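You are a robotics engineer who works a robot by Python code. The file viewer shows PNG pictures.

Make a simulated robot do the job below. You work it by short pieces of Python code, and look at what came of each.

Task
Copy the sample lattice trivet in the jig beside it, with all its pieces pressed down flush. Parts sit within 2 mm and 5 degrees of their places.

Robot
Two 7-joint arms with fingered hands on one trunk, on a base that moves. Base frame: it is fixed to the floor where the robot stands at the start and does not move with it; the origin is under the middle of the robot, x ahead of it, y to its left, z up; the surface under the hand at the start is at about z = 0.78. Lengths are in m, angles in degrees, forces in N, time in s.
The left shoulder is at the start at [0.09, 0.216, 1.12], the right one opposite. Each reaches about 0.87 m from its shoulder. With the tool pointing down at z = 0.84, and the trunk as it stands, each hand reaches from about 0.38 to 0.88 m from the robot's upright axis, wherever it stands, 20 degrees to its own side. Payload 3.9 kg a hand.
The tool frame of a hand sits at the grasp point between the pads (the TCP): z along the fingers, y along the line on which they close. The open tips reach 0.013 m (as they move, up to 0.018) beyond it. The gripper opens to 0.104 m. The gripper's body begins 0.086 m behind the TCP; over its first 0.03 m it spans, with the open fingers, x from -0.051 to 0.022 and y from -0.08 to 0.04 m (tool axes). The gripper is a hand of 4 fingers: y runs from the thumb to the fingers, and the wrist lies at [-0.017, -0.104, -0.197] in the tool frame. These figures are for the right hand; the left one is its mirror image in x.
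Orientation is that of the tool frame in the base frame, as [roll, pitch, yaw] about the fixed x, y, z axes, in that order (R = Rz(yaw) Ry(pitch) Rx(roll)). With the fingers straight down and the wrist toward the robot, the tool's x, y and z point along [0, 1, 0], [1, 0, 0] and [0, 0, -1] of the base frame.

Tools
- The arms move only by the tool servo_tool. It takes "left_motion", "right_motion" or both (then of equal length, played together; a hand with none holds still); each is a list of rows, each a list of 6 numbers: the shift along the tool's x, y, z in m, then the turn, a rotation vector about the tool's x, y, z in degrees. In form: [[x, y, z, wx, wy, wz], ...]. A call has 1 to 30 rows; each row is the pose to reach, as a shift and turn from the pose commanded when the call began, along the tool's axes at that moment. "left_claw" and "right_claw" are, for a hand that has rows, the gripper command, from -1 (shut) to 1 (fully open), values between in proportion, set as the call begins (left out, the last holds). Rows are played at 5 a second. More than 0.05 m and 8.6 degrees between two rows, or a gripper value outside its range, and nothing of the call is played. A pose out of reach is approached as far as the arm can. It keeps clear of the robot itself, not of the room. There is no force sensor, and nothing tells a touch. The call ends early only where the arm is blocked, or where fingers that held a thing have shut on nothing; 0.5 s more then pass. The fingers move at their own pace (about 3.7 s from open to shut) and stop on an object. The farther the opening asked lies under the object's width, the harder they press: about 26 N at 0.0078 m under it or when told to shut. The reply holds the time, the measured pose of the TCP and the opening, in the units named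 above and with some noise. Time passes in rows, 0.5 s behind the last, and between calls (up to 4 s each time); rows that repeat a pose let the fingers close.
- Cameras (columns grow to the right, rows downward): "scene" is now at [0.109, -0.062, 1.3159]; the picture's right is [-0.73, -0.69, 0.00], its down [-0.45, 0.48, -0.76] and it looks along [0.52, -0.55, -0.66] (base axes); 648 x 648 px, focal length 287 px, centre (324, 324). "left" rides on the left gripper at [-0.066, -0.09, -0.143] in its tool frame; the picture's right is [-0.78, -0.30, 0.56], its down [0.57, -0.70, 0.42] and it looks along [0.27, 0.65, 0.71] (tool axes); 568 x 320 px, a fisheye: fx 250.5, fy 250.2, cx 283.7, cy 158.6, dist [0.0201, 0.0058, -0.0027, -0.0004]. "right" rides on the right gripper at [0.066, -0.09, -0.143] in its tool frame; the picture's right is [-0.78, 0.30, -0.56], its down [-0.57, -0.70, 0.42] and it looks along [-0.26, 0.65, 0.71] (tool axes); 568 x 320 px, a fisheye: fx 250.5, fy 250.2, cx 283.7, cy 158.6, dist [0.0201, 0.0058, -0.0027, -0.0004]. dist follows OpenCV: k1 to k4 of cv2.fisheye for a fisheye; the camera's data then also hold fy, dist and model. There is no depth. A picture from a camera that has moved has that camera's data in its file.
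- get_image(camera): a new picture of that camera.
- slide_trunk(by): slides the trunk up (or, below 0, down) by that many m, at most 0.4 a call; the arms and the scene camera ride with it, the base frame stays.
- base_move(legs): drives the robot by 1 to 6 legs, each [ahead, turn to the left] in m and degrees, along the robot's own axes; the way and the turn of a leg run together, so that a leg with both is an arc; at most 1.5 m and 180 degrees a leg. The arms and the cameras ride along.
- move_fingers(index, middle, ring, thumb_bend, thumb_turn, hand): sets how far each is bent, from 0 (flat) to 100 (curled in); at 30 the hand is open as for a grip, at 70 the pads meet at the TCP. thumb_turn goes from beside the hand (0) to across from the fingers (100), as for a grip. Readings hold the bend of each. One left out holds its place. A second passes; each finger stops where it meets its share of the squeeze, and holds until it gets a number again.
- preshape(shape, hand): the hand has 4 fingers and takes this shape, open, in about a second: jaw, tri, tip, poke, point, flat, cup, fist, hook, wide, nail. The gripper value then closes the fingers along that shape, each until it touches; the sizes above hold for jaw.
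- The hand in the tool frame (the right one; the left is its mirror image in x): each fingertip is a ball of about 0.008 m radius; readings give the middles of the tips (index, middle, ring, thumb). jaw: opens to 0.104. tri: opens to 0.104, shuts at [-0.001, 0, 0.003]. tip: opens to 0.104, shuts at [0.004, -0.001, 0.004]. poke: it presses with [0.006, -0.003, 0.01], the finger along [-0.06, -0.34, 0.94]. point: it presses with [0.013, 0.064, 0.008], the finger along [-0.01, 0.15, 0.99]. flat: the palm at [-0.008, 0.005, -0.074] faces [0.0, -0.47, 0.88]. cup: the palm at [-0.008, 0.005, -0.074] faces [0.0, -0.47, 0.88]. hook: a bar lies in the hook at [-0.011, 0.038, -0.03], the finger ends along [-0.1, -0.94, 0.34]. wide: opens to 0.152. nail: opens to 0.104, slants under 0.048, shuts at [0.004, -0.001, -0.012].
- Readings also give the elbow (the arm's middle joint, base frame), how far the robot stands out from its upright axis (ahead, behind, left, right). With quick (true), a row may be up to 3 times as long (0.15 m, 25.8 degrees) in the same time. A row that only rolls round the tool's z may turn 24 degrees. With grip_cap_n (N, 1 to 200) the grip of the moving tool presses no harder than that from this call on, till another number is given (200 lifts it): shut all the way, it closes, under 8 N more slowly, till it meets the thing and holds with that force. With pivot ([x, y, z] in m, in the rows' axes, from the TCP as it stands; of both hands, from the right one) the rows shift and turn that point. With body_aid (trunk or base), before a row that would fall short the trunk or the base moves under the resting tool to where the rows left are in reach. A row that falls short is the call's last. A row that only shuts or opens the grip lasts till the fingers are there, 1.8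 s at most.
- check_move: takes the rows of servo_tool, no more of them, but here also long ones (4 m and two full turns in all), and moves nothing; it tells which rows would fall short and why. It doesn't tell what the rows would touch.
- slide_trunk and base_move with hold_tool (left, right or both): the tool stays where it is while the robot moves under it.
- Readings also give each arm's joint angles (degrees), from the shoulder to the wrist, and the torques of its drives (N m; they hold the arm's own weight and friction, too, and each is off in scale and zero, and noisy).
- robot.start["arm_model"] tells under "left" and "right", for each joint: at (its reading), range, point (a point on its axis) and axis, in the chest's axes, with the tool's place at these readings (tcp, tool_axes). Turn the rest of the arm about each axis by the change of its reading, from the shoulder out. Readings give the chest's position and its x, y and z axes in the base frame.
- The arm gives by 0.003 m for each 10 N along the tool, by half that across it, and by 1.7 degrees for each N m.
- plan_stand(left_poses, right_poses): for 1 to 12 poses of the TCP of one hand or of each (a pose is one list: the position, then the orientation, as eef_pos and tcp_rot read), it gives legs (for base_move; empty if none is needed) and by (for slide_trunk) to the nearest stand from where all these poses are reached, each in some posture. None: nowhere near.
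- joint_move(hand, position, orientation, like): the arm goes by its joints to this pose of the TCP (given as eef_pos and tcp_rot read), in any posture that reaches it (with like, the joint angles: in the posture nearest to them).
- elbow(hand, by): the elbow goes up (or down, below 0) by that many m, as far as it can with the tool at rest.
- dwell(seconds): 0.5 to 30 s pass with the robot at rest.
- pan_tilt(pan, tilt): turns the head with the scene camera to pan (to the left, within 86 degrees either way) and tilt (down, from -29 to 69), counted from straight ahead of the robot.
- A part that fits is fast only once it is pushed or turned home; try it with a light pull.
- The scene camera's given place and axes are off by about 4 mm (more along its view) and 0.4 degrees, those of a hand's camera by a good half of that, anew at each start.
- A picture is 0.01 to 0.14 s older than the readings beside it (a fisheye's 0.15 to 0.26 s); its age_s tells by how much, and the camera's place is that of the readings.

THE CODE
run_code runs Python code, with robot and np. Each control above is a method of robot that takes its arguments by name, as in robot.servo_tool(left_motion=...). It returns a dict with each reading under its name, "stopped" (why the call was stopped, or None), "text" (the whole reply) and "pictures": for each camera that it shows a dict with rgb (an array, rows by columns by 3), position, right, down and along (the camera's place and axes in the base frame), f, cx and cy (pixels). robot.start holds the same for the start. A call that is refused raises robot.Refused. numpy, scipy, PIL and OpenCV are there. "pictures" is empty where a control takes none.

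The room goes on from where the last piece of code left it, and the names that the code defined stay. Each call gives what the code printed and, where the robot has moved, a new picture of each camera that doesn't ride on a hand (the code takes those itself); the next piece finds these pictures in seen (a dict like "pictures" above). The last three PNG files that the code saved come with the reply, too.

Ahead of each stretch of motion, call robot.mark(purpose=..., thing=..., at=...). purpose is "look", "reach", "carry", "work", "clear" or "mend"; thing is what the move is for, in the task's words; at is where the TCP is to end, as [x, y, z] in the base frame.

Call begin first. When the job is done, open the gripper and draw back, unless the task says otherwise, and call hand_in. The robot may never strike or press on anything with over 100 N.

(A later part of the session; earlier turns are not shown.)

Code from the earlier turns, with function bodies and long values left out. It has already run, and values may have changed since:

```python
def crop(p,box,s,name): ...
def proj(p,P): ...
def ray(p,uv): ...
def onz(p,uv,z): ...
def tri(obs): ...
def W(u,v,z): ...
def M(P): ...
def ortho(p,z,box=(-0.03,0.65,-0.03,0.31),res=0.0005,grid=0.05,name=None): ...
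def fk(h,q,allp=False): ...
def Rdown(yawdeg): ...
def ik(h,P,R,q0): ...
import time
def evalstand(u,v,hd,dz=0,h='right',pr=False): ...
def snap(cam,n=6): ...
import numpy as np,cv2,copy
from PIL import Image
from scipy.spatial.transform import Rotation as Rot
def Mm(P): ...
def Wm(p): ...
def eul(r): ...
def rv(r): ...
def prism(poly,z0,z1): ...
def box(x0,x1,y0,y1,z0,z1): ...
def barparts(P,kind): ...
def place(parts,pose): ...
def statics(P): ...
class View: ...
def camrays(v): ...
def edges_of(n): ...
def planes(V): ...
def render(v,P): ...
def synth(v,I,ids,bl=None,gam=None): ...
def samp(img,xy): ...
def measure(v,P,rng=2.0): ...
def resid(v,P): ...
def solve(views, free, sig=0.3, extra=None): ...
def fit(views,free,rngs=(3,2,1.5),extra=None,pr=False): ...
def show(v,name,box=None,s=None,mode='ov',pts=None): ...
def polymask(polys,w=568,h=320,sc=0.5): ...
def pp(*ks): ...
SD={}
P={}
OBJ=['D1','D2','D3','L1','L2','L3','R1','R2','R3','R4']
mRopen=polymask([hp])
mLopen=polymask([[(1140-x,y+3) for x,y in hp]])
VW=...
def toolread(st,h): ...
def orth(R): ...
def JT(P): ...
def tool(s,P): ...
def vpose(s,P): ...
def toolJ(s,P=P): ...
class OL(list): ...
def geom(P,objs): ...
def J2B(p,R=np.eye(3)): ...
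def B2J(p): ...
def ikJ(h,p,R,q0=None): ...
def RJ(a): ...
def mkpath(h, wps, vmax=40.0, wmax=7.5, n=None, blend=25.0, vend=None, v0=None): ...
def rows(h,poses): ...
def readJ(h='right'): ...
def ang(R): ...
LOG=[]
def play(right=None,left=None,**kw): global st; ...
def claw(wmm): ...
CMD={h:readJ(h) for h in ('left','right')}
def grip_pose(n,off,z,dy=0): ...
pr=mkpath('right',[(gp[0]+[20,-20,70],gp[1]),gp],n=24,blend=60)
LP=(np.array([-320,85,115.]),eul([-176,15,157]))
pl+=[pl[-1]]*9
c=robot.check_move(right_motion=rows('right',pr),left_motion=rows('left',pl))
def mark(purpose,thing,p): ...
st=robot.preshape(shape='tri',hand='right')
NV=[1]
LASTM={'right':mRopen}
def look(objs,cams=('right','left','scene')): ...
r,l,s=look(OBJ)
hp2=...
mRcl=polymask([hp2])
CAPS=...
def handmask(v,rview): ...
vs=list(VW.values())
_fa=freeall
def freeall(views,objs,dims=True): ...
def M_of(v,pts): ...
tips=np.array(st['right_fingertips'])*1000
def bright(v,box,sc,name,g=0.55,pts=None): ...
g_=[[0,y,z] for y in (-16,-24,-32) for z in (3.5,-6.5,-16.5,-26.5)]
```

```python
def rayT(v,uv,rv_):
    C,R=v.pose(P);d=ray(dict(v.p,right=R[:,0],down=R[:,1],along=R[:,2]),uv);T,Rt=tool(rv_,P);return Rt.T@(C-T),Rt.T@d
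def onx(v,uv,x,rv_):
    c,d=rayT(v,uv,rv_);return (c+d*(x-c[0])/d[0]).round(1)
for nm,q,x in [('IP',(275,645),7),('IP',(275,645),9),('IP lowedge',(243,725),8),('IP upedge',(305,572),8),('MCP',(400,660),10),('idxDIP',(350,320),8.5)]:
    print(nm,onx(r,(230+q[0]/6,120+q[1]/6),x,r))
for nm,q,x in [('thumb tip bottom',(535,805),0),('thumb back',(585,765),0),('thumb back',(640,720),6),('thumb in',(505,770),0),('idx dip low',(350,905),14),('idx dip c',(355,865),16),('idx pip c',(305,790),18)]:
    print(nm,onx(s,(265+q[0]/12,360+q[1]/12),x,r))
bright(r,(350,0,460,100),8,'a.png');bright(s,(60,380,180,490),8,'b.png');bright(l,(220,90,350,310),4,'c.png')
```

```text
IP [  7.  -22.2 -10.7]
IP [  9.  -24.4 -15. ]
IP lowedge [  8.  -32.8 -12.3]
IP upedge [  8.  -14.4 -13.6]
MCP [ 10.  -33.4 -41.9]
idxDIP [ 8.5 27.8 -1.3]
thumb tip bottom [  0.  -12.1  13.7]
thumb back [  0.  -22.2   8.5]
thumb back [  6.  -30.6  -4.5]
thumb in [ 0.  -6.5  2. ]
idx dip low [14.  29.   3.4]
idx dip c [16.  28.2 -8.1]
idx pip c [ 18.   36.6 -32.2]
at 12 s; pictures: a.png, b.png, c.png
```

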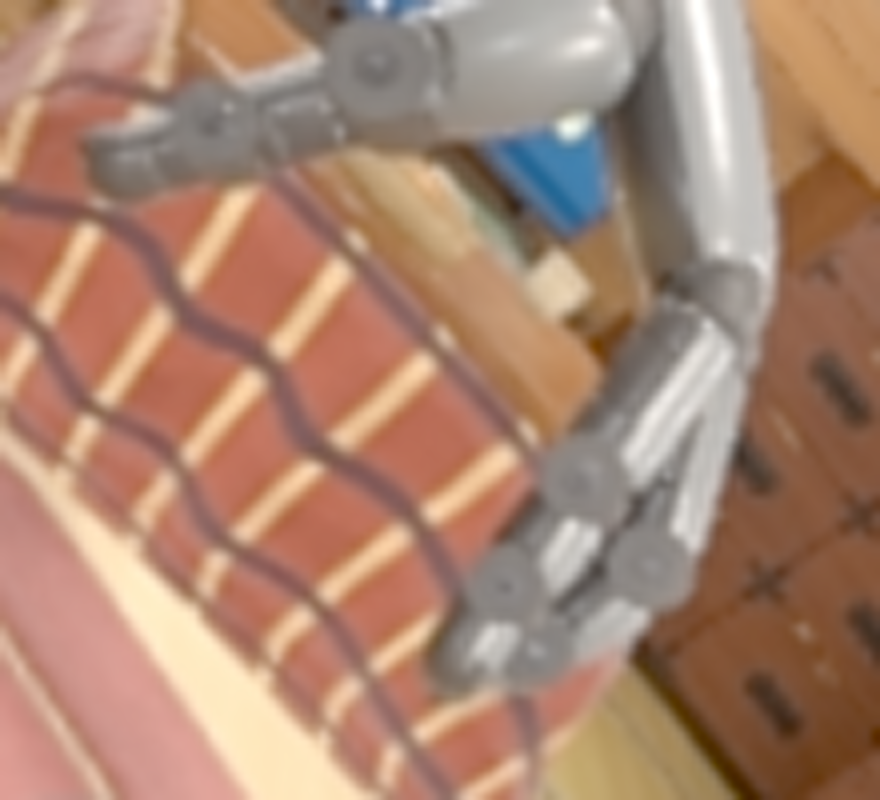

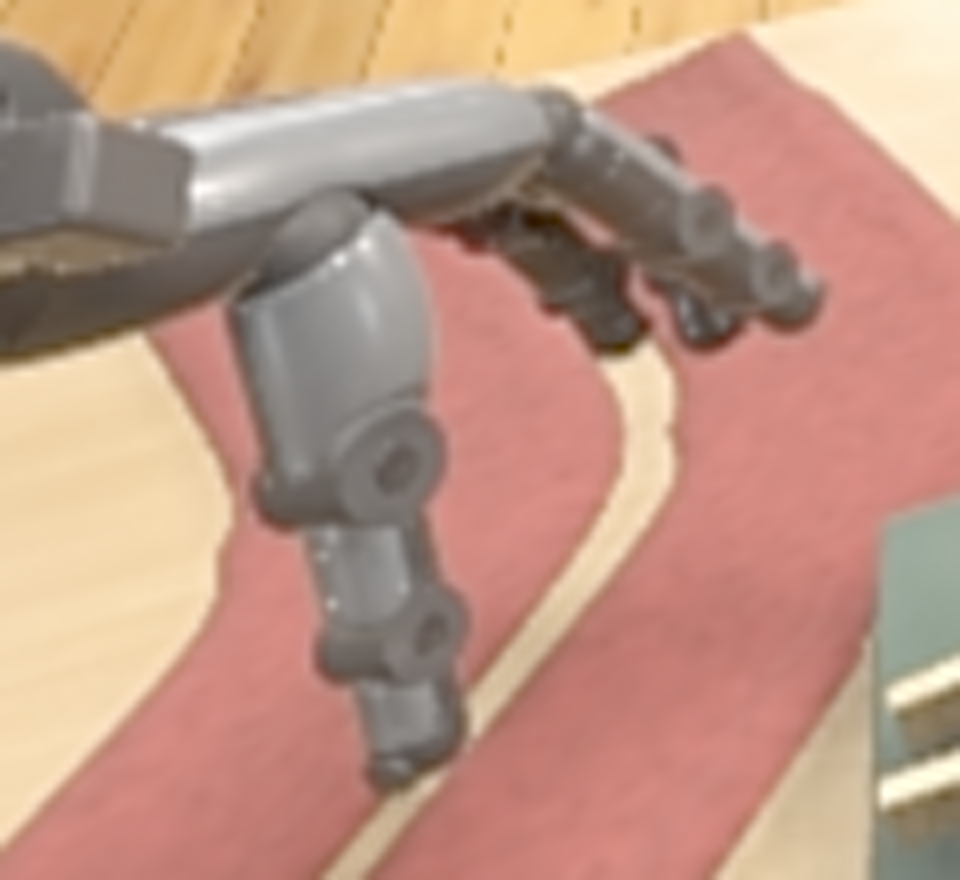

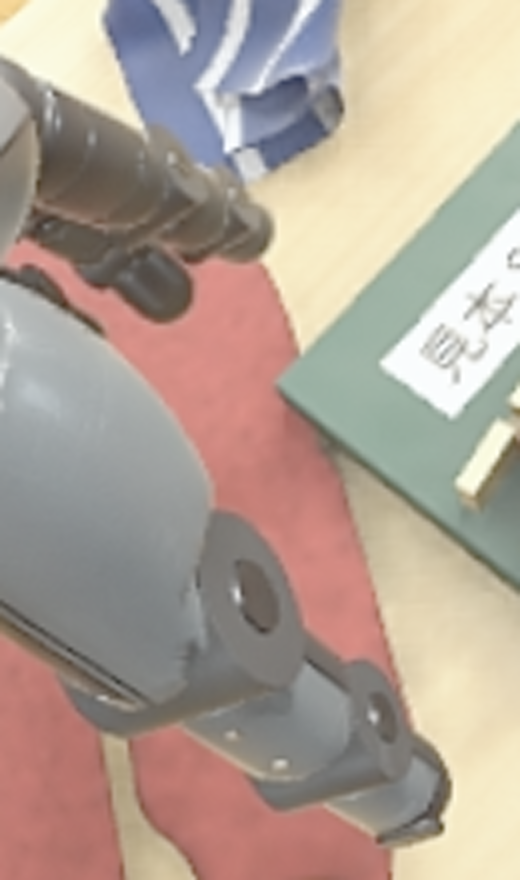

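```python
P['bar'][:]=[170,6,18,60,6.4,9];P['sample'][:]=[-200,0,0];P['red'][2]=6
def freecal(views,objs):
    f=freeall(views,objs);f['bar']=(P['bar'].copy(),[0,0,0,0,1,0]);f['sample']=(P['sample'].copy(),0);f['red']=(P['red'].copy(),[1,1,0]);f['jig']=(np.r_[P['jig'][:2],796,0],[10,10,1.5,3]);return f
fit(vs,freecal(vs,OBJ),rngs=(1.5,1.5),pr=True);pp('jig','bar','comb','c_right','c_left','D2','L2','D1')
src4=r'''
CUR={n:n for n in OBJ};HELD=[None,None];LK=[]
def sync(): CMD['right']=toolJ(r)
def objT(n): q=P[CUR.get(n,n)];return q[:3].copy(),eul(q[3:])
def setobj(n,p,R):
    k='%s_%d'%(n,NV[0]+1);P[k]=np.r_[p,Rot.from_matrix(R).as_euler('xyz',degrees=True)];CUR[n]=k
def inhand(n):
    T,R=toolJ(r);p,Ro=objT(n);return R.T@(p-T),R.T@Ro
def tool_for(p,a):
    ph,Rh=HELD[1];R=(eul([0,0,a]) if np.isscalar(a) else a)@Rh.T;return np.array(p,float)-R@ph,R
def ends(n):
    p,R=objT(n);L=38 if n[0]=='R' else 85
    return (p-R[:,0]*L).round(2),(p+R[:,0]*L).round(2)
def refit(moved,views=None,rngs=(3,2,1.5,1.5),sig=(2,2,2,4,2,2)):
    views=views or [r,l,s]
    f={'v_'+v.name:(np.zeros(6),[.6,.6,.6,.15,.15,.15]) for v in views}
    for n in moved: f[CUR[n]]=(P[CUR[n]].copy(),sig)
    return fit(views,f,rngs=rngs)
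def report(moved):
    T,R=toolJ(r);print('tool vis',T.round(2),ang(R).round(2),'vis-cmd',(T-CMD['right'][0]).round(2),Rot.from_matrix(R@CMD['right'][1].T).as_rotvec(degrees=True).round(2),'vis-read',P['v_'+r.name].round(2))
    for n in moved:
        k=CUR[n];print(n,P[k].round(2),'+-',SD[k].round(2),'ends',*ends(n),'n',['%d/%d'%((v.m['NM']==k).sum(),v.nall.get(k,0)) for v in (r,l,s)])
    if HELD[0]:
        HELD[1]=inhand(HELD[0]);print('inhand',HELD[1][0].round(2),Rot.from_matrix(RJ(0)@HELD[1][1]).as_euler('xyz',degrees=True).round(2),'tips',np.array(st['right_fingertips'])[[0,1,3]].ravel()*1000)
def see(moved=(),rngs=(3,2,1.5,1.5)):
    global r,l,s
    moved=list(moved)
    for n in moved: setobj(n,*objT(n))
    if HELD[0]:
        if HELD[1] is not None:
            T,R=readJ();setobj(HELD[0],T+R@HELD[1][0],R@HELD[1][1])
        else: setobj(HELD[0],*objT(HELD[0]))
        moved=[HELD[0]]+[m for m in moved if m!=HELD[0]]
    r,l,s=look(list(CUR.values()));handmask(l,r);handmask(s,r);LK.append((r,l,s))
    o=refit(moved,rngs=rngs);print('fit',np.round(o,3));report(moved)
def gpose(n,off,z,dy=0):
    p,Ro=objT(n);R=RJ(P[CUR[n]][5]);return np.r_[p[:2],z]-R[:,0]*off+R[:,1]*dy,R
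def go(wps,**kw):
    a={k:kw.pop(k) for k in ('n','blend','vmax','wmax') if k in kw};play(mkpath('right',wps,**a),**kw)
def hold(n=1,**kw): play([CMD['right']]*n,**kw)
def up(pose,dz): return pose[0]+[0,0,dz],pose[1]
'''
exec(src4);sync()
g=gpose('D2',-27,17.5,0.3);print(g[0],CMD['right'][0])
mark('reach','dark bar standing in the jig',g[0])
go([up(g,22)],right_claw=claw(10))
see();print(st['right_fingertips']);show(r,'a.png')
```

```text
[    0.1       0.079 22971.   ]
[    0.076     0.075 23074.   ]
jig [282.07  99.31 795.36  -0.06] +- [0.42 0.3  0.9  0.06]
bar [170.    6.   18.   60.    6.3   9. ] +- [0.19 0.03 0.05 0.06 0.09 0.17]
comb [85.5   7.34 11.35  6.56  6.81  5.82 69.86] +- [0.05 0.06 0.09 0.08 0.11 0.07 0.14]
c_right [ 1.86  0.78  0.82 -0.   -0.41  0.36] +- [0.38 0.43 0.93 0.05 0.06 0.06]
c_left [ 1.62 -0.52 -0.66  0.07 -0.03 -0.12] +- [0.48 0.55 0.91 0.06 0.06 0.06]
D2 [-15.8   17.13   0.     0.     0.    93.  ] +- [0.05 0.13 0.   0.   0.   0.05]
L2 [11.53 30.45  0.    0.    0.   94.67] +- [0.05 0.09 0.   0.   0.   0.04]
D1 [-58.16  12.88   0.     0.     0.    84.87] +- [0.06 0.12 0.   0.   0.   0.06]
[-14.685  -9.845  17.5  ] [-14.956  45.837  58.463]
t 13.2 stop None cmd [-14.69  -9.85  39.5 ] [ 0.  0. 93.] read [-15.99  -8.01  38.54] [-0.1   0.1  93.26] w 0.0107
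fit [   0.083    0.083 8957.   ]
tool vis [-16.08  -7.62  37.86] [-0.14 -0.03 93.27] vis-cmd [-1.39  2.23 -1.64] [ 0.03 -0.14  0.27] vis-read [-0.08  0.39 -0.68  0.13 -0.03  0.01]
[[0.0077, 0.0131, 0.0036], [-0.0106, 0.0135, 0.0043], [-0.0301, -0.0068, -0.0534], [-0.0002, -0.0147, 0.0028]]
at 13 s; pictures: scene, a.png
```

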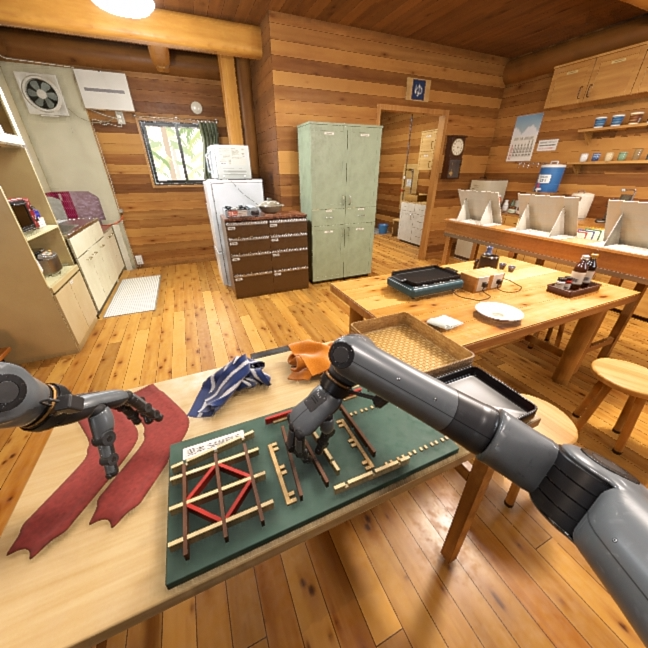

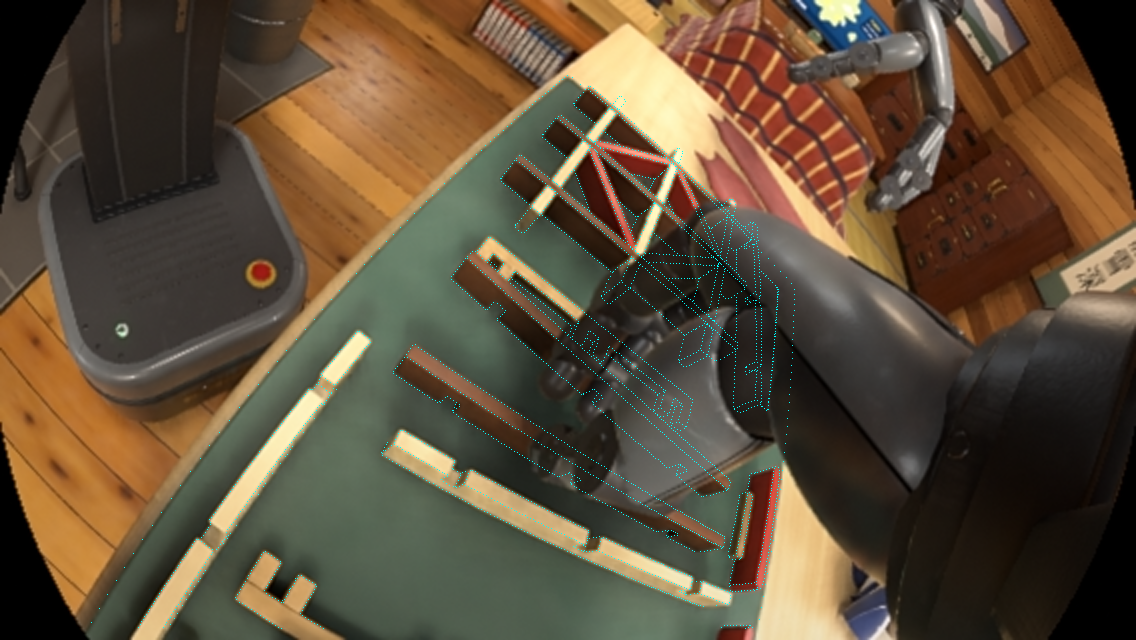

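```python
see();print(r.p['age_s'],B2J(r.p['position']),B2J(LK[0][0].p['position']))
for c,s_ in LOG: print(s_['right_joint angles'],s_['chest position'],s_['trunk travel left (down, up)'])
```

```text
fit [   0.082    0.083 8961.   ]
tool vis [-16.08  -7.61  37.86] [-0.14 -0.02 93.27] vis-cmd [-1.39  2.23 -1.64] [ 0.03 -0.14  0.27] vis-read [-0.08  0.39 -0.68  0.13 -0.03  0.01]
0.245 [ 77.636 -70.423 181.144] [ 77.636 -70.423 181.144]
[68.3, 23.2, -49.0, 69.8, 98.2, -85.5, -63.9] [0.1312, -0.1415, 1.0965] [-0.549, 0.391]
[59.5, 31.3, -49.0, 88.2, 96.9, -83.2, -57.9] [0.1315, -0.1405, 1.0968] [-0.549, 0.391]
at 13 s; pictures: none, as the robot has not moved
```

```python
st=robot.dwell(seconds=0.5);print(st['time_s'],readJ()[0],st['right_joint angles']);see()
c=robot.check_move(right_motion=[[0,0,0,0,0,0]]);print({k:v for k,v in c.items() if k!='pictures'})
T,R=toolJ(r);print([J2B(T+R@(np.array(q)*1000))[0].round(4) for q in st['right_fingertips']])
```

```text
13.7 [-16.031  -7.917  38.544] [59.6, 31.3, -49.0, 88.0, 97.0, -83.3, -57.9]
fit [   0.082    0.083 8938.   ]
tool vis [-16.62  -8.75  36.99] [-0.06  0.16 93.26] vis-cmd [-1.93  1.1  -2.51] [-0.15 -0.07  0.26] vis-read [-0.59 -0.83 -1.55 -0.06  0.03  0.  ]
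{'stopped': None, 'text': 'every row is in reach\nright fingertips at the last pose, as now bent (base frame): [[0.506, -0.498, 0.83], [0.524, -0.505, 0.83], [0.535, -0.53, 0.888], [0.504, -0.526, 0.831]]', 'every row is in reach': '', 'right fingertips at the last pose, as now bent (base frame)': [[0.506, -0.498, 0.83], [0.524, -0.505, 0.83], [0.535, -0.53, 0.888], [0.504, -0.526, 0.831]]}
[array([ 0.508, -0.497,  0.829]), array([ 0.525, -0.503,  0.828]), array([ 0.537, -0.529,  0.886]), array([ 0.506, -0.526,  0.83 ])]
at 14 s; pictures: scene
```

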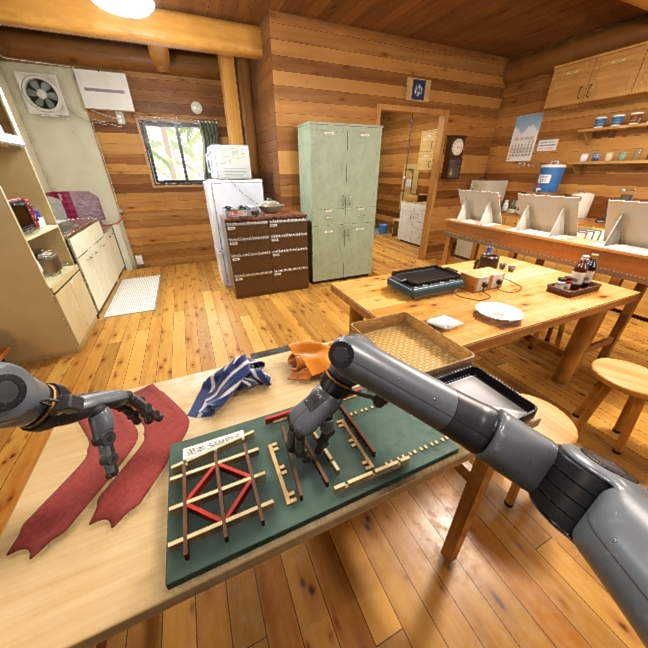

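```python
for i in range(3):
    st=robot.dwell(seconds=0.5);print(st['time_s'],readJ()[0],st['right_joint angles'],st['chest position']);see();print(toolJ(l)[0],P['v_'+s.name])
```

```text
14.2 [-16.071  -7.825  38.644] [59.6, 31.3, -49.0, 88.0, 97.0, -83.3, -57.9] [0.1315, -0.1406, 1.0967]
fit [   0.083    0.083 8937.   ]
tool vis [-16.66  -8.65  37.05] [-0.06  0.16 93.27] vis-cmd [-1.98  1.19 -2.45] [-0.16 -0.07  0.26] vis-read [-0.59 -0.83 -1.59 -0.06  0.04  0.01]
[-318.835   84.032  116.32 ] [-0.126 -0.142 -0.083 -0.002  0.009  0.017]
14.7 [-16.071  -7.825  38.544] [59.6, 31.3, -49.0, 88.0, 97.0, -83.3, -57.9] [0.1315, -0.1406, 1.0967]
fit [   0.082    0.082 8938.   ]
tool vis [-16.66  -8.68  37.02] [-0.06  0.16 93.26] vis-cmd [-1.98  1.16 -2.48] [-0.16 -0.07  0.26] vis-read [-0.59 -0.86 -1.52 -0.06  0.04  0.  ]
[-318.818   84.029  116.332] [-0.149 -0.131 -0.07  -0.004  0.007  0.016]
15.2 [-16.071  -7.825  38.544] [59.6, 31.3, -49.0, 88.0, 97.0, -83.3, -57.9] [0.1315, -0.1406, 1.0967]
fit [   0.083    0.083 8942.   ]
tool vis [-16.63  -8.69  37.01] [-0.06  0.16 93.26] vis-cmd [-1.95  1.16 -2.49] [-0.16 -0.07  0.26] vis-read [-0.56 -0.86 -1.54 -0.06  0.04 -0.  ]
[-318.794   84.035  116.331] [-0.122 -0.134 -0.068 -0.003  0.009  0.018]
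at 15 s; pictures: scene
```

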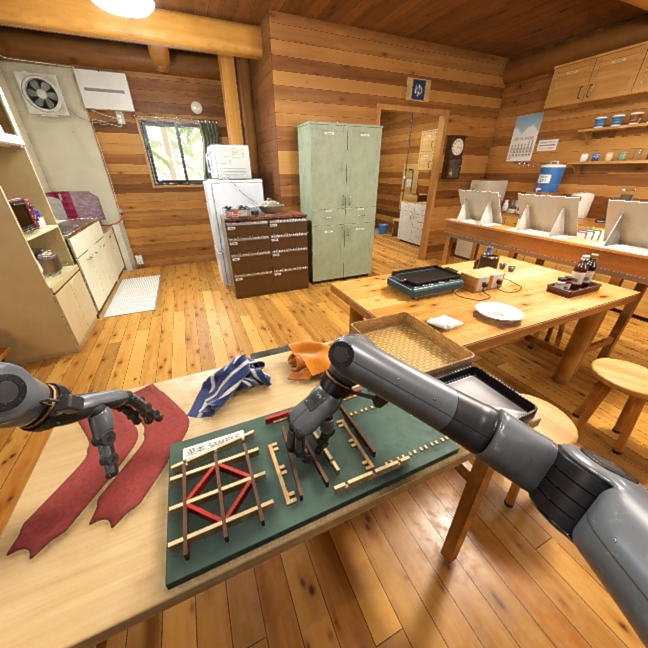

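```python
_see=see
def see(moved=(),wait=True,**k):
    global st
    if wait: st=robot.dwell(seconds=0.5)
    _see(moved,**k)
LK[:]=LK[-1:]
sync();g=gpose('D2',-27,17.5,0.7)
go([up(g,12),g],n=4,blend=4);see(['D2','L2']);bright(r,(190,120,380,300),5,'a.png',g=0.7)
```

```text
t 16.3 stop None cmd [-15.08  -9.87  17.5 ] [ 0.  0. 93.] read [-13.32 -10.46  20.14] [ 0.4   0.   92.76] w 0.0107
fit [   0.079    0.079 8854.   ]
tool vis [-14.65 -10.1   18.  ] [ 0.4  -0.02 92.79] vis-cmd [ 0.44 -0.23  0.5 ] [ 0.    0.41 -0.21] vis-read [-1.25  0.18 -2.34 -0.08  0.    0.13]
D2 [-15.95  17.14   0.02   0.6    0.01  93.01] +- [0.12 0.12 0.1  0.41 0.09 0.06] ends [-11.48 -67.75   0.03] [-20.42 102.02   0.01] n ['234/238', '170/171', '42/43']
L2 [11.5  30.49 -0.08  0.37 -0.11 94.61] +- [0.09 0.12 0.17 0.25 0.14 0.06] ends [ 18.32 -54.24  -0.25] [  4.67 115.22   0.09] n ['365/407', '78/78', '32/38']
at 17 s; pictures: scene, a.png
```

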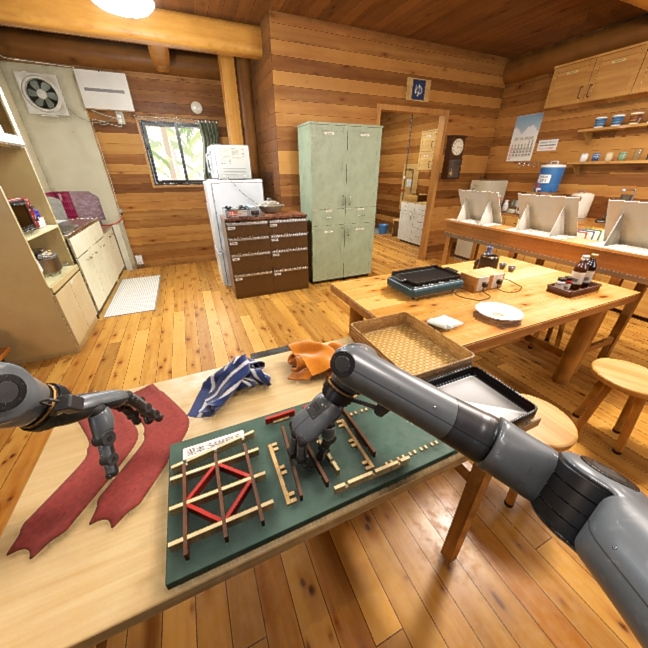

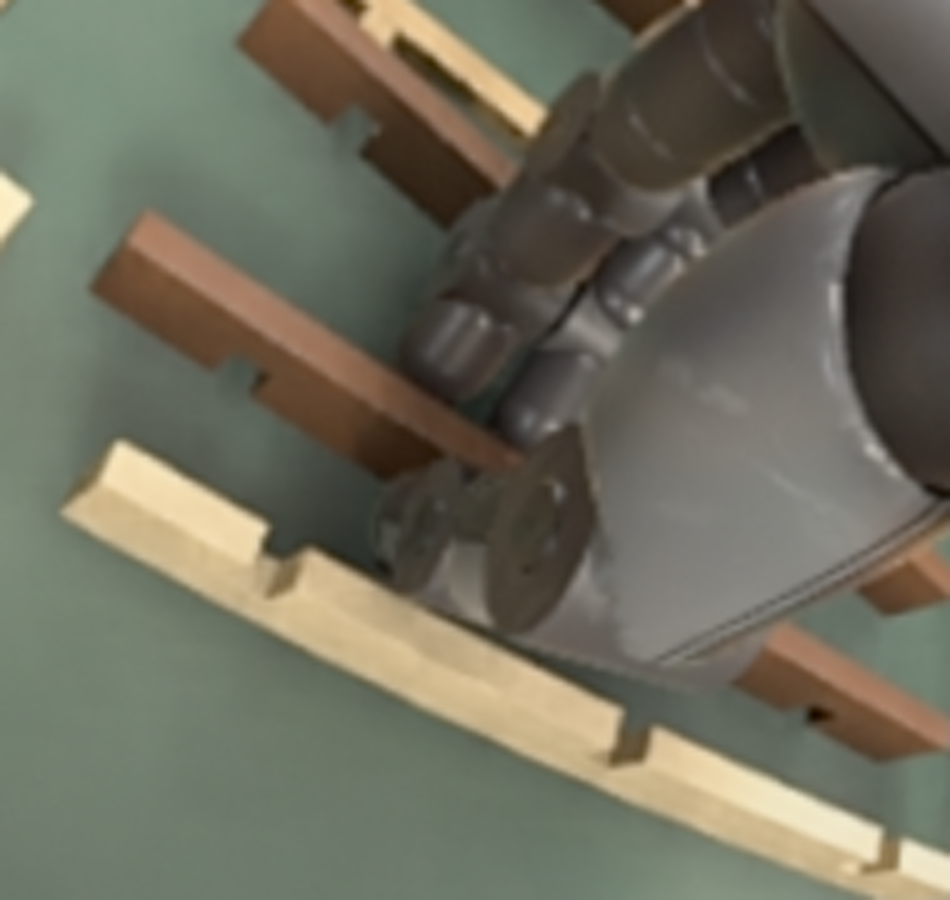

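```python
hold(1,right_claw=-1,grip_cap_n=12);HELD[:]=['D2',None];see(wait=False)
sync();mark('carry','dark bar to the rack',[245,-27,18])
go([up(CMD['right'],32)],n=4);see();bright(r,(190,120,400,320),5,'a.png',g=0.7)
```

```text
t 18.1 stop None cmd [-15.08  -9.87  17.5 ] [ 0.  0. 93.] read [-13.27 -10.33  20.34] [ 0.4  -0.1  92.66] w 0.0042
fit [   0.081    0.081 8612.   ]
tool vis [-14.47 -10.06  18.08] [ 0.4  -0.04 92.78] vis-cmd [ 0.61 -0.2   0.58] [ 0.02  0.4  -0.22] vis-read [-1.21  0.26 -2.27 -0.06 -0.    0.12]
D2 [-13.55  17.    -0.23  -4.01  -1.12  90.59] +- [0.38 0.18 0.2  1.16 0.17 0.18] ends [-12.67 -67.98  -1.88] [-14.44 101.98   1.43] n ['46/208', '146/147', '12/43']
inhand [-26.97  -2.36  18.3 ] [-4.41 -1.1  -2.18] tips [  8.    9.    3.7 -11.3   7.8   3.7   0.   -9.1   1.6]
t 19.3 stop None cmd [-14.47 -10.06  50.08] [ 0.4  -0.04 92.78] read [-13.56 -10.67  51.84] [ 0.4  -0.1  92.76] w 0.0042
fit [   0.083    0.082 8663.   ]
tool vis [-14.12 -10.57  50.35] [ 0.39 -0.07 92.79] vis-cmd [ 0.35 -0.51  0.27] [ 0.03 -0.01  0.01] vis-read [-0.8  -0.11 -1.39 -0.03 -0.01  0.03]
D2 [-12.45  16.51  31.58  -4.35  -0.36  90.6 ] +- [0.23 0.15 0.12 0.82 0.11 0.1 ] ends [-11.56 -68.48  31.05] [-13.33 101.51  32.11] n ['150/246', '178/183', '0/38']
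inhand [-26.95  -3.12  18.78] [-4.74 -0.3  -2.19] tips [  8.    9.    3.7 -11.3   7.8   3.7   0.   -9.1   1.6]
at 20 s; pictures: scene, a.png
```

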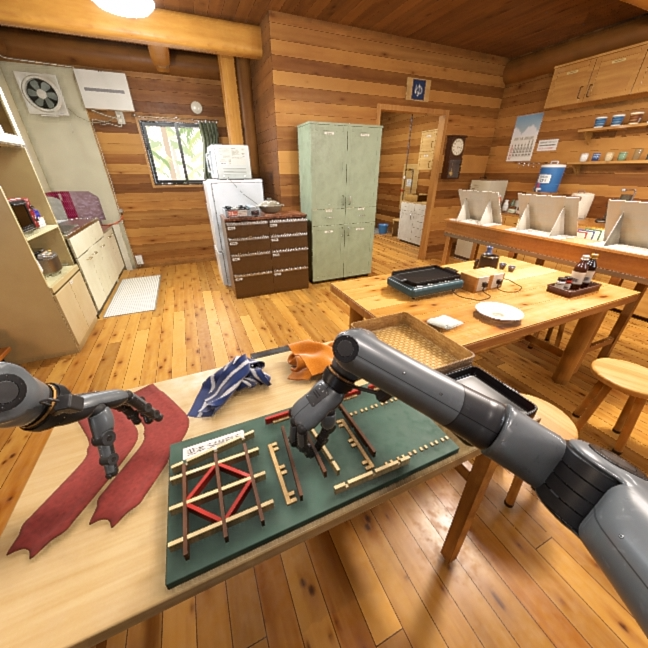

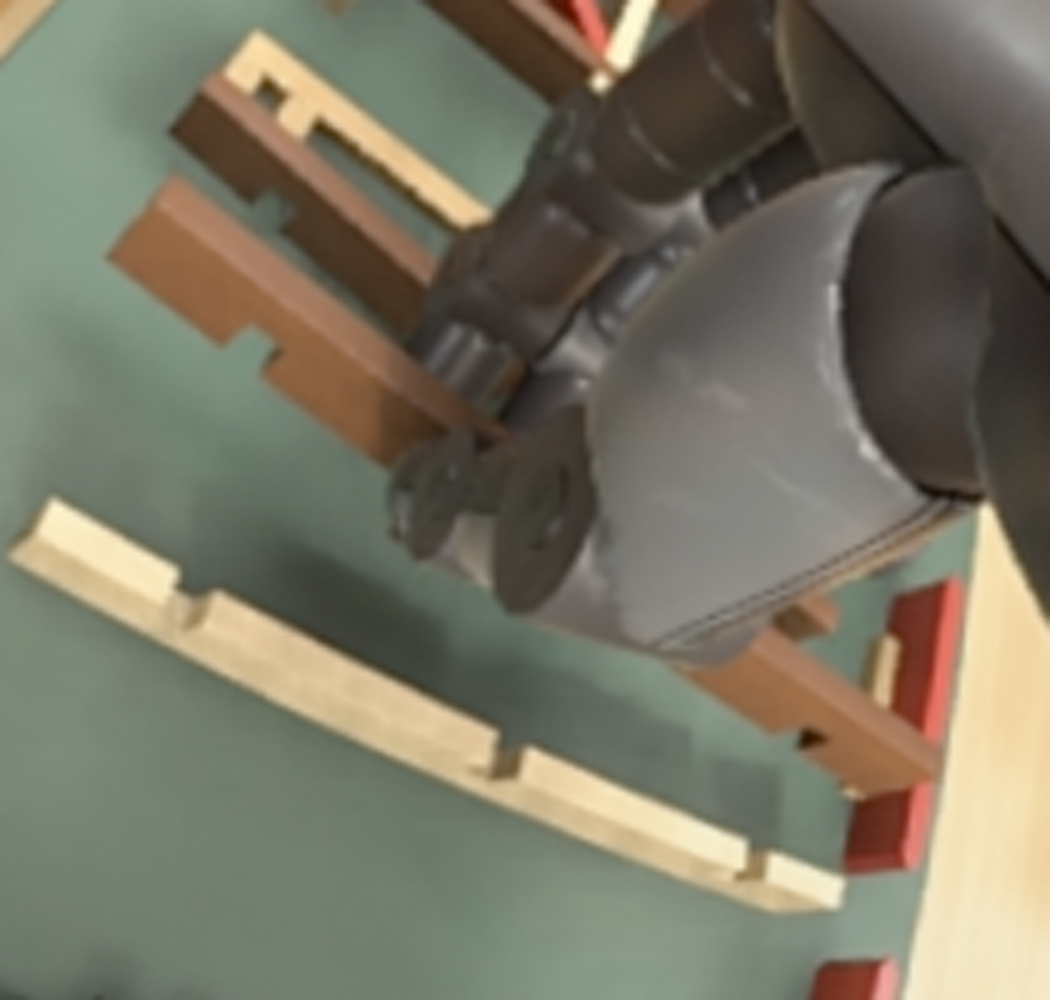

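```python
def refit(moved,views=None,rngs=(4,3,3,2,2,1.5,1.5),sig=(2,2,2,4,2,2)):
    views=views or [r,l,s]
    for g_ in rngs:
        f={'v_'+v.name:(np.zeros(6),[.8,.8,1.,.15,.15,.15]) for v in views}
        for n in moved: f[CUR[n]]=(P[CUR[n]].copy(),sig)
        o=fit(views,f,rngs=(g_,))
    return o
hp2=[(537,380),(548,325),(585,280),(612,252),(700,195),(735,195),(810,228),(975,335),(1060,285),(1136,285),(1136,640),(880,640),(880,580),(770,450),(690,495),(665,510),(620,505),(560,482),(528,462),(528,428),(555,408)]
mRcl=polymask([hp2]);LASTM['right']=mRcl;r.mask=mRcl
print(refit(['D2']));report(['D2']);show(r,'a.png',(190,120,400,320));show(l,'b.png',(400,20,560,180));show(s,'c.png',(250,390,370,510))
```

```text
(np.float64(0.08276247232791845), np.float64(0.08286574311625869), 8659)
tool vis [-14.13 -10.58  50.31] [ 0.4  -0.08 92.79] vis-cmd [ 0.35 -0.51  0.24] [0.04 0.   0.01] vis-read [-0.81 -0.12 -1.43 -0.02 -0.    0.03]
D2 [-12.46  16.5   31.58  -4.34  -0.36  90.61] +- [0.22 0.15 0.12 0.81 0.11 0.1 ] ends [-11.55 -68.5   31.05] [-13.36 101.49  32.11] n ['158/256', '179/184', '0/38']
inhand [-26.93  -3.12  18.75] [-4.74 -0.29 -2.18] tips [  8.    9.    3.7 -11.3   7.8   3.7   0.   -9.1   1.6]
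at 20 s; pictures: a.png, b.png, c.png
```

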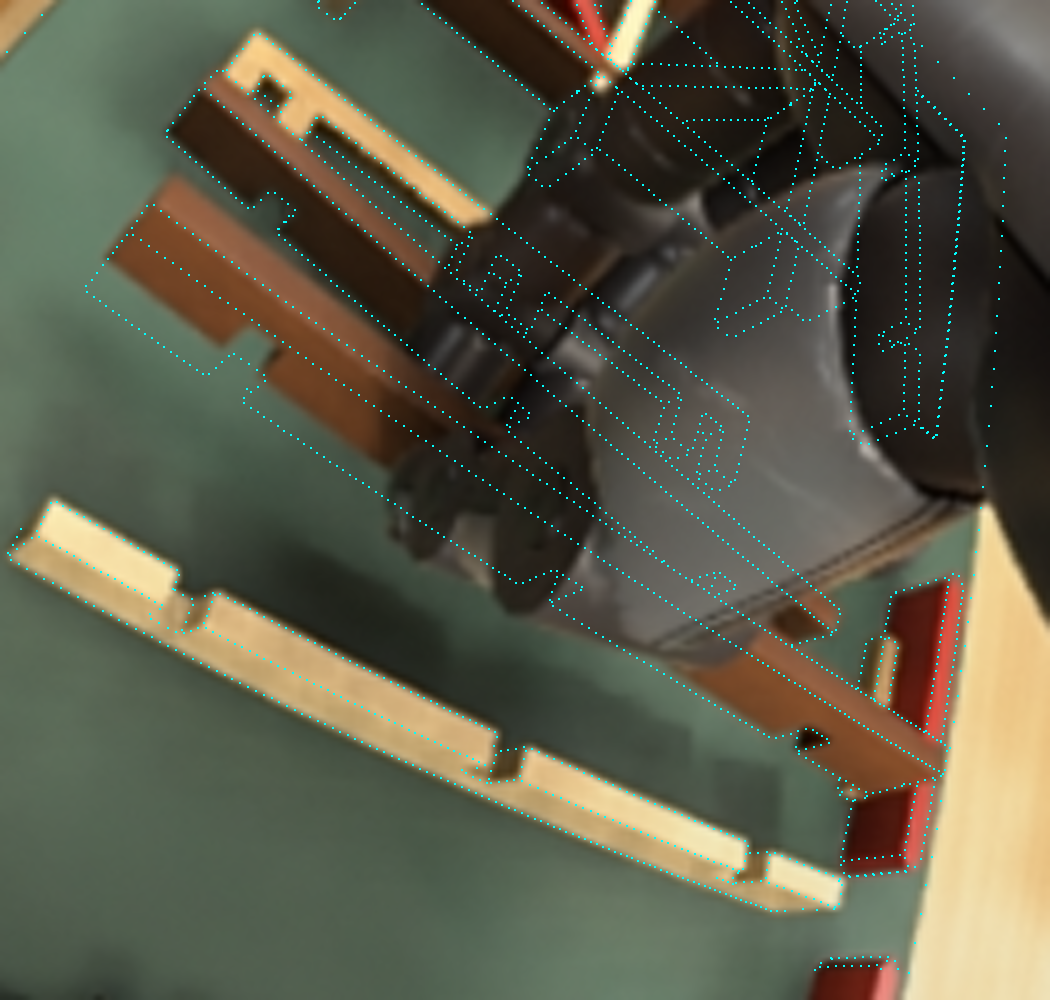

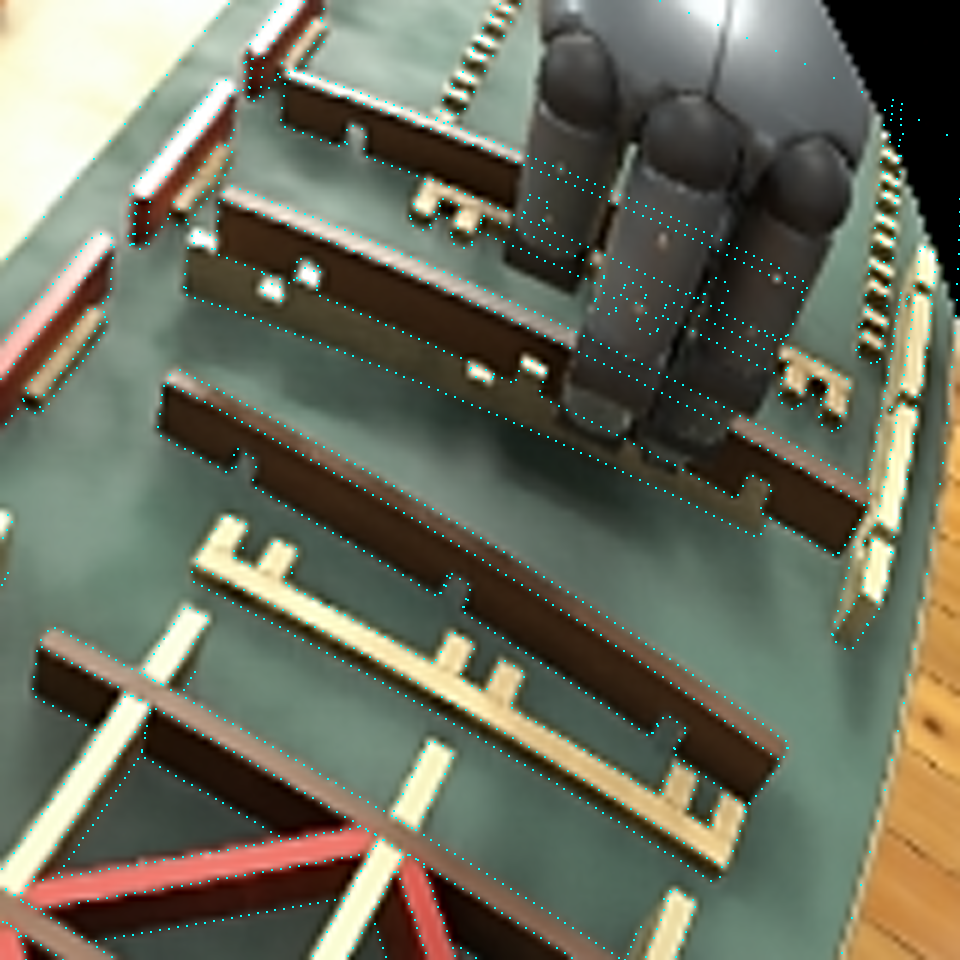

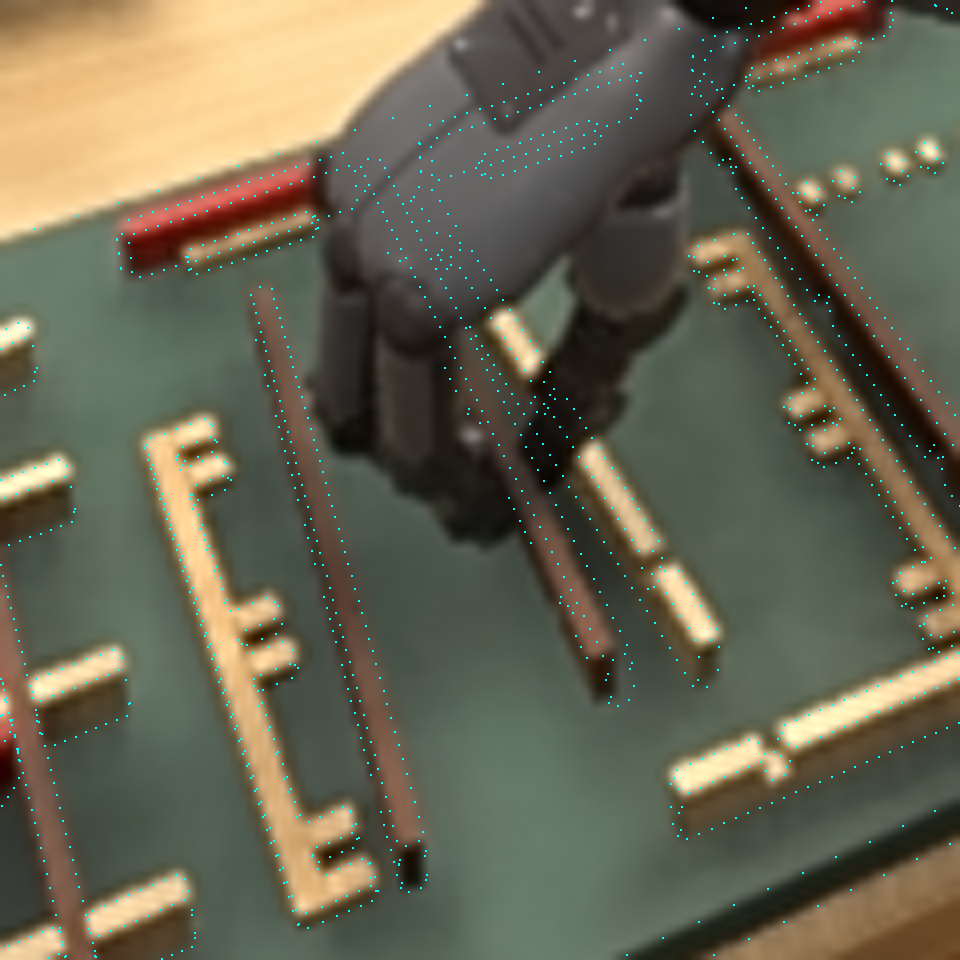

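```python
def score(k,views):
    return sum(float((v.m['w']*np.exp(-(v.m['d']/0.5)**2))[v.m['NM']==k].sum()) for v in views)
def multi(n,starts=None):
    k=CUR[n];base=P[k].copy();R=eul(base[3:]);L=38 if n[0]=='R' else 85;res=[]
    for a,b in starts or [(0,0),(3.5,0),(-3.5,0),(0,3.5),(0,-3.5),(3.5,3.5),(-3.5,-3.5),(3.5,-3.5),(-3.5,3.5)]:
        P[k][:]=base;P[k][:3]+=R[:,1]*(a+b)/2;P[k][5]+=np.degrees((b-a)/2/L)
        for g_ in (4,3,2): fit([r,l,s],{k:(P[k].copy(),(1,1,.5,1.5,.7,1))},rngs=(g_,))
        res.append((score(k,[r,l,s]),P[k].copy()))
        if (r.m['NM']==k).sum()>0.88*r.nall[k]: break
    res.sort(key=lambda x:-x[0]);print('scores',[round(x[0]) for x in res]);P[k][:]=res[0][1]
    refit([n],rngs=(2,1.5,1.5));report([n])
t=time.time();multi('D2');print(time.time()-t);show(r,'a.png',(190,120,400,320))
```

```text
scores [307, 195]
tool vis [-14.13 -10.58  50.31] [ 0.4  -0.08 92.79] vis-cmd [ 0.35 -0.51  0.24] [0.04 0.   0.01] vis-read [-0.81 -0.12 -1.43 -0.02 -0.    0.03]
D2 [-14.43  16.36  32.82  -3.22   0.91  88.98] +- [0.12 0.12 0.1  0.45 0.09 0.06] ends [-15.94 -68.62  34.17] [-12.92 101.33  31.46] n ['233/246', '178/182', '38/38']
inhand [-26.89  -1.13  17.53] [-3.63  0.96 -3.82] tips [  8.    9.    3.7 -11.3   7.8   3.7   0.   -9.1   1.6]
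6.710533142089844
at 20 s; pictures: a.png
```

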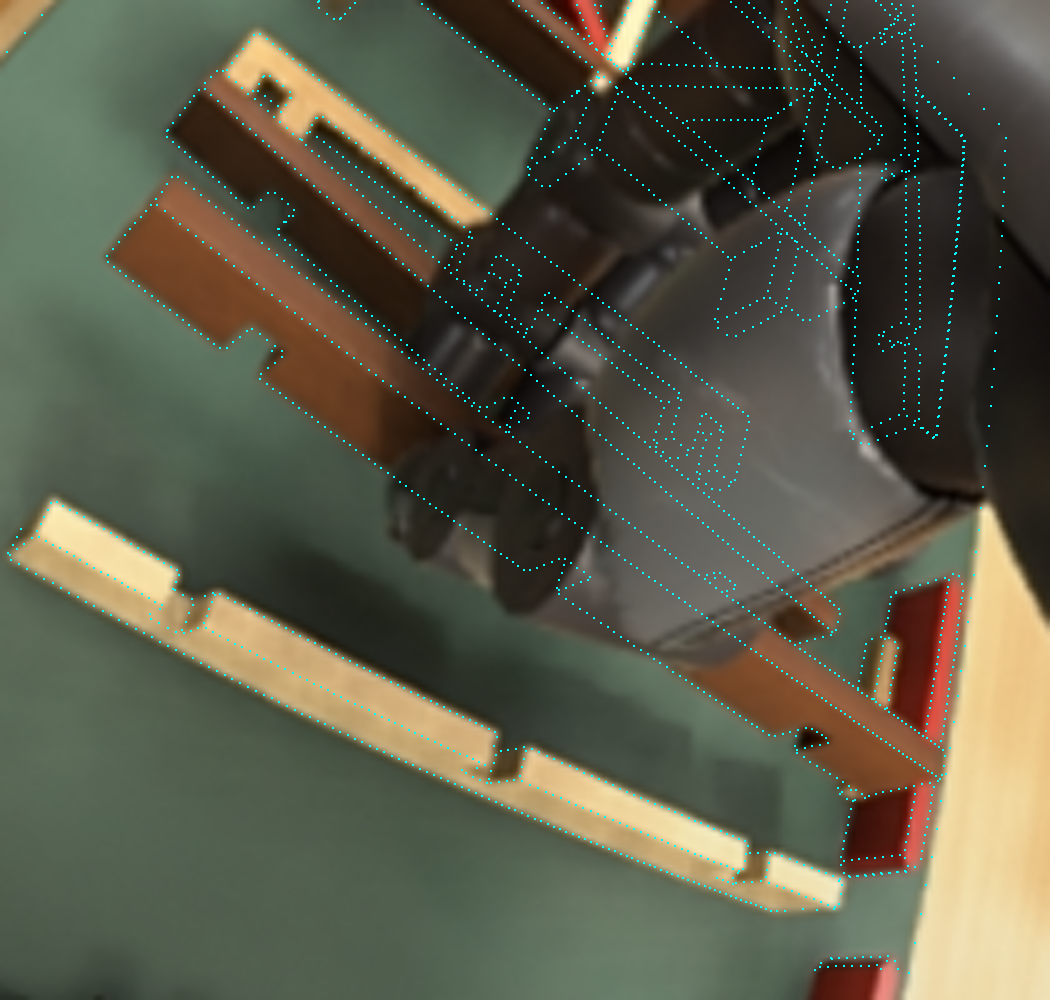

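```python
def refit(moved,views=None,rngs=(3,2,2,1.5,1.5),sig=(2,2,2,4,2,2)):
    views=views or [r,l,s];ex=None
    if TIE[0] and HELD[0] and HELD[1] is not None:
        p0,R0_=HELD[1]
        def ex(P):
            p_,R_=inhand(HELD[0]);return np.r_[(p_-p0)/0.15,Rot.from_matrix(R0_.T@R_).as_rotvec(degrees=True)/[.5,.12,.12]]
    for g_ in rngs:
        f={'v_'+v.name:(np.zeros(6),[.8,.8,1.,.15,.15,.15]) for v in views}
        for n in moved: f[CUR[n]]=(P[CUR[n]].copy(),sig)
        o=fit(views,f,rngs=(g_,),extra=ex)
    return o
TIE=[False]
def see(moved=(),wait=True,tie=False,**k):
    global st
    if wait: st=robot.dwell(seconds=0.5)
    TIE[0]=tie;_see(moved,**k);TIE[0]=False
def chk(path):
    t_=robot.check_move(right_motion=rows('right',path))['text'];assert 'every row is in reach' in t_,t_
def go(wps,check=False,**kw):
    a={k:kw.pop(k) for k in ('n','blend','vmax','wmax') if k in kw};pa=mkpath('right',wps,**a)
    if check: chk(pa)
    play(pa,**kw)
del LK[-2]
sync();tg=tool_for([245.2,0,0],90);print(tg[0],ang(tg[1]))
mark('carry','dark bar to the rack',tg[0])
go([up(tg,34),up(tg,11)],check=True,blend=15);see(tie=True);show(r,'a.png')
```

```text
[246.941 -27.198  16.998] [ 3.555 -1.201 93.748]
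t 22.3 stop None cmd [246.94 -27.2   28.  ] [ 3.56 -1.2  93.75] read [247.85 -27.31  30.44] [ 3.   -1.3  93.86] w 0.0042
fit [   0.084    0.084 9560.   ]
tool vis [247.43 -26.78  28.39] [ 3.11 -1.35 93.92] vis-cmd [0.49 0.42 0.4 ] [ 0.18 -0.44  0.17] vis-read [-0.21  0.29 -2.25 -0.06  0.1   0.07]
D2 [245.82   0.47  11.57  -0.35  -0.17  90.05] +- [0.11 0.12 0.11 0.32 0.09 0.07] ends [245.89 -84.53  11.32] [245.75  85.47  11.81] n ['239/246', '85/87', '61/61']
inhand [-26.89  -1.21  17.42] [-3.54  0.97 -3.94] tips [  8.    9.    3.7 -11.3   7.8   3.7   0.   -9.1   1.6]
at 23 s; pictures: scene, a.png
```

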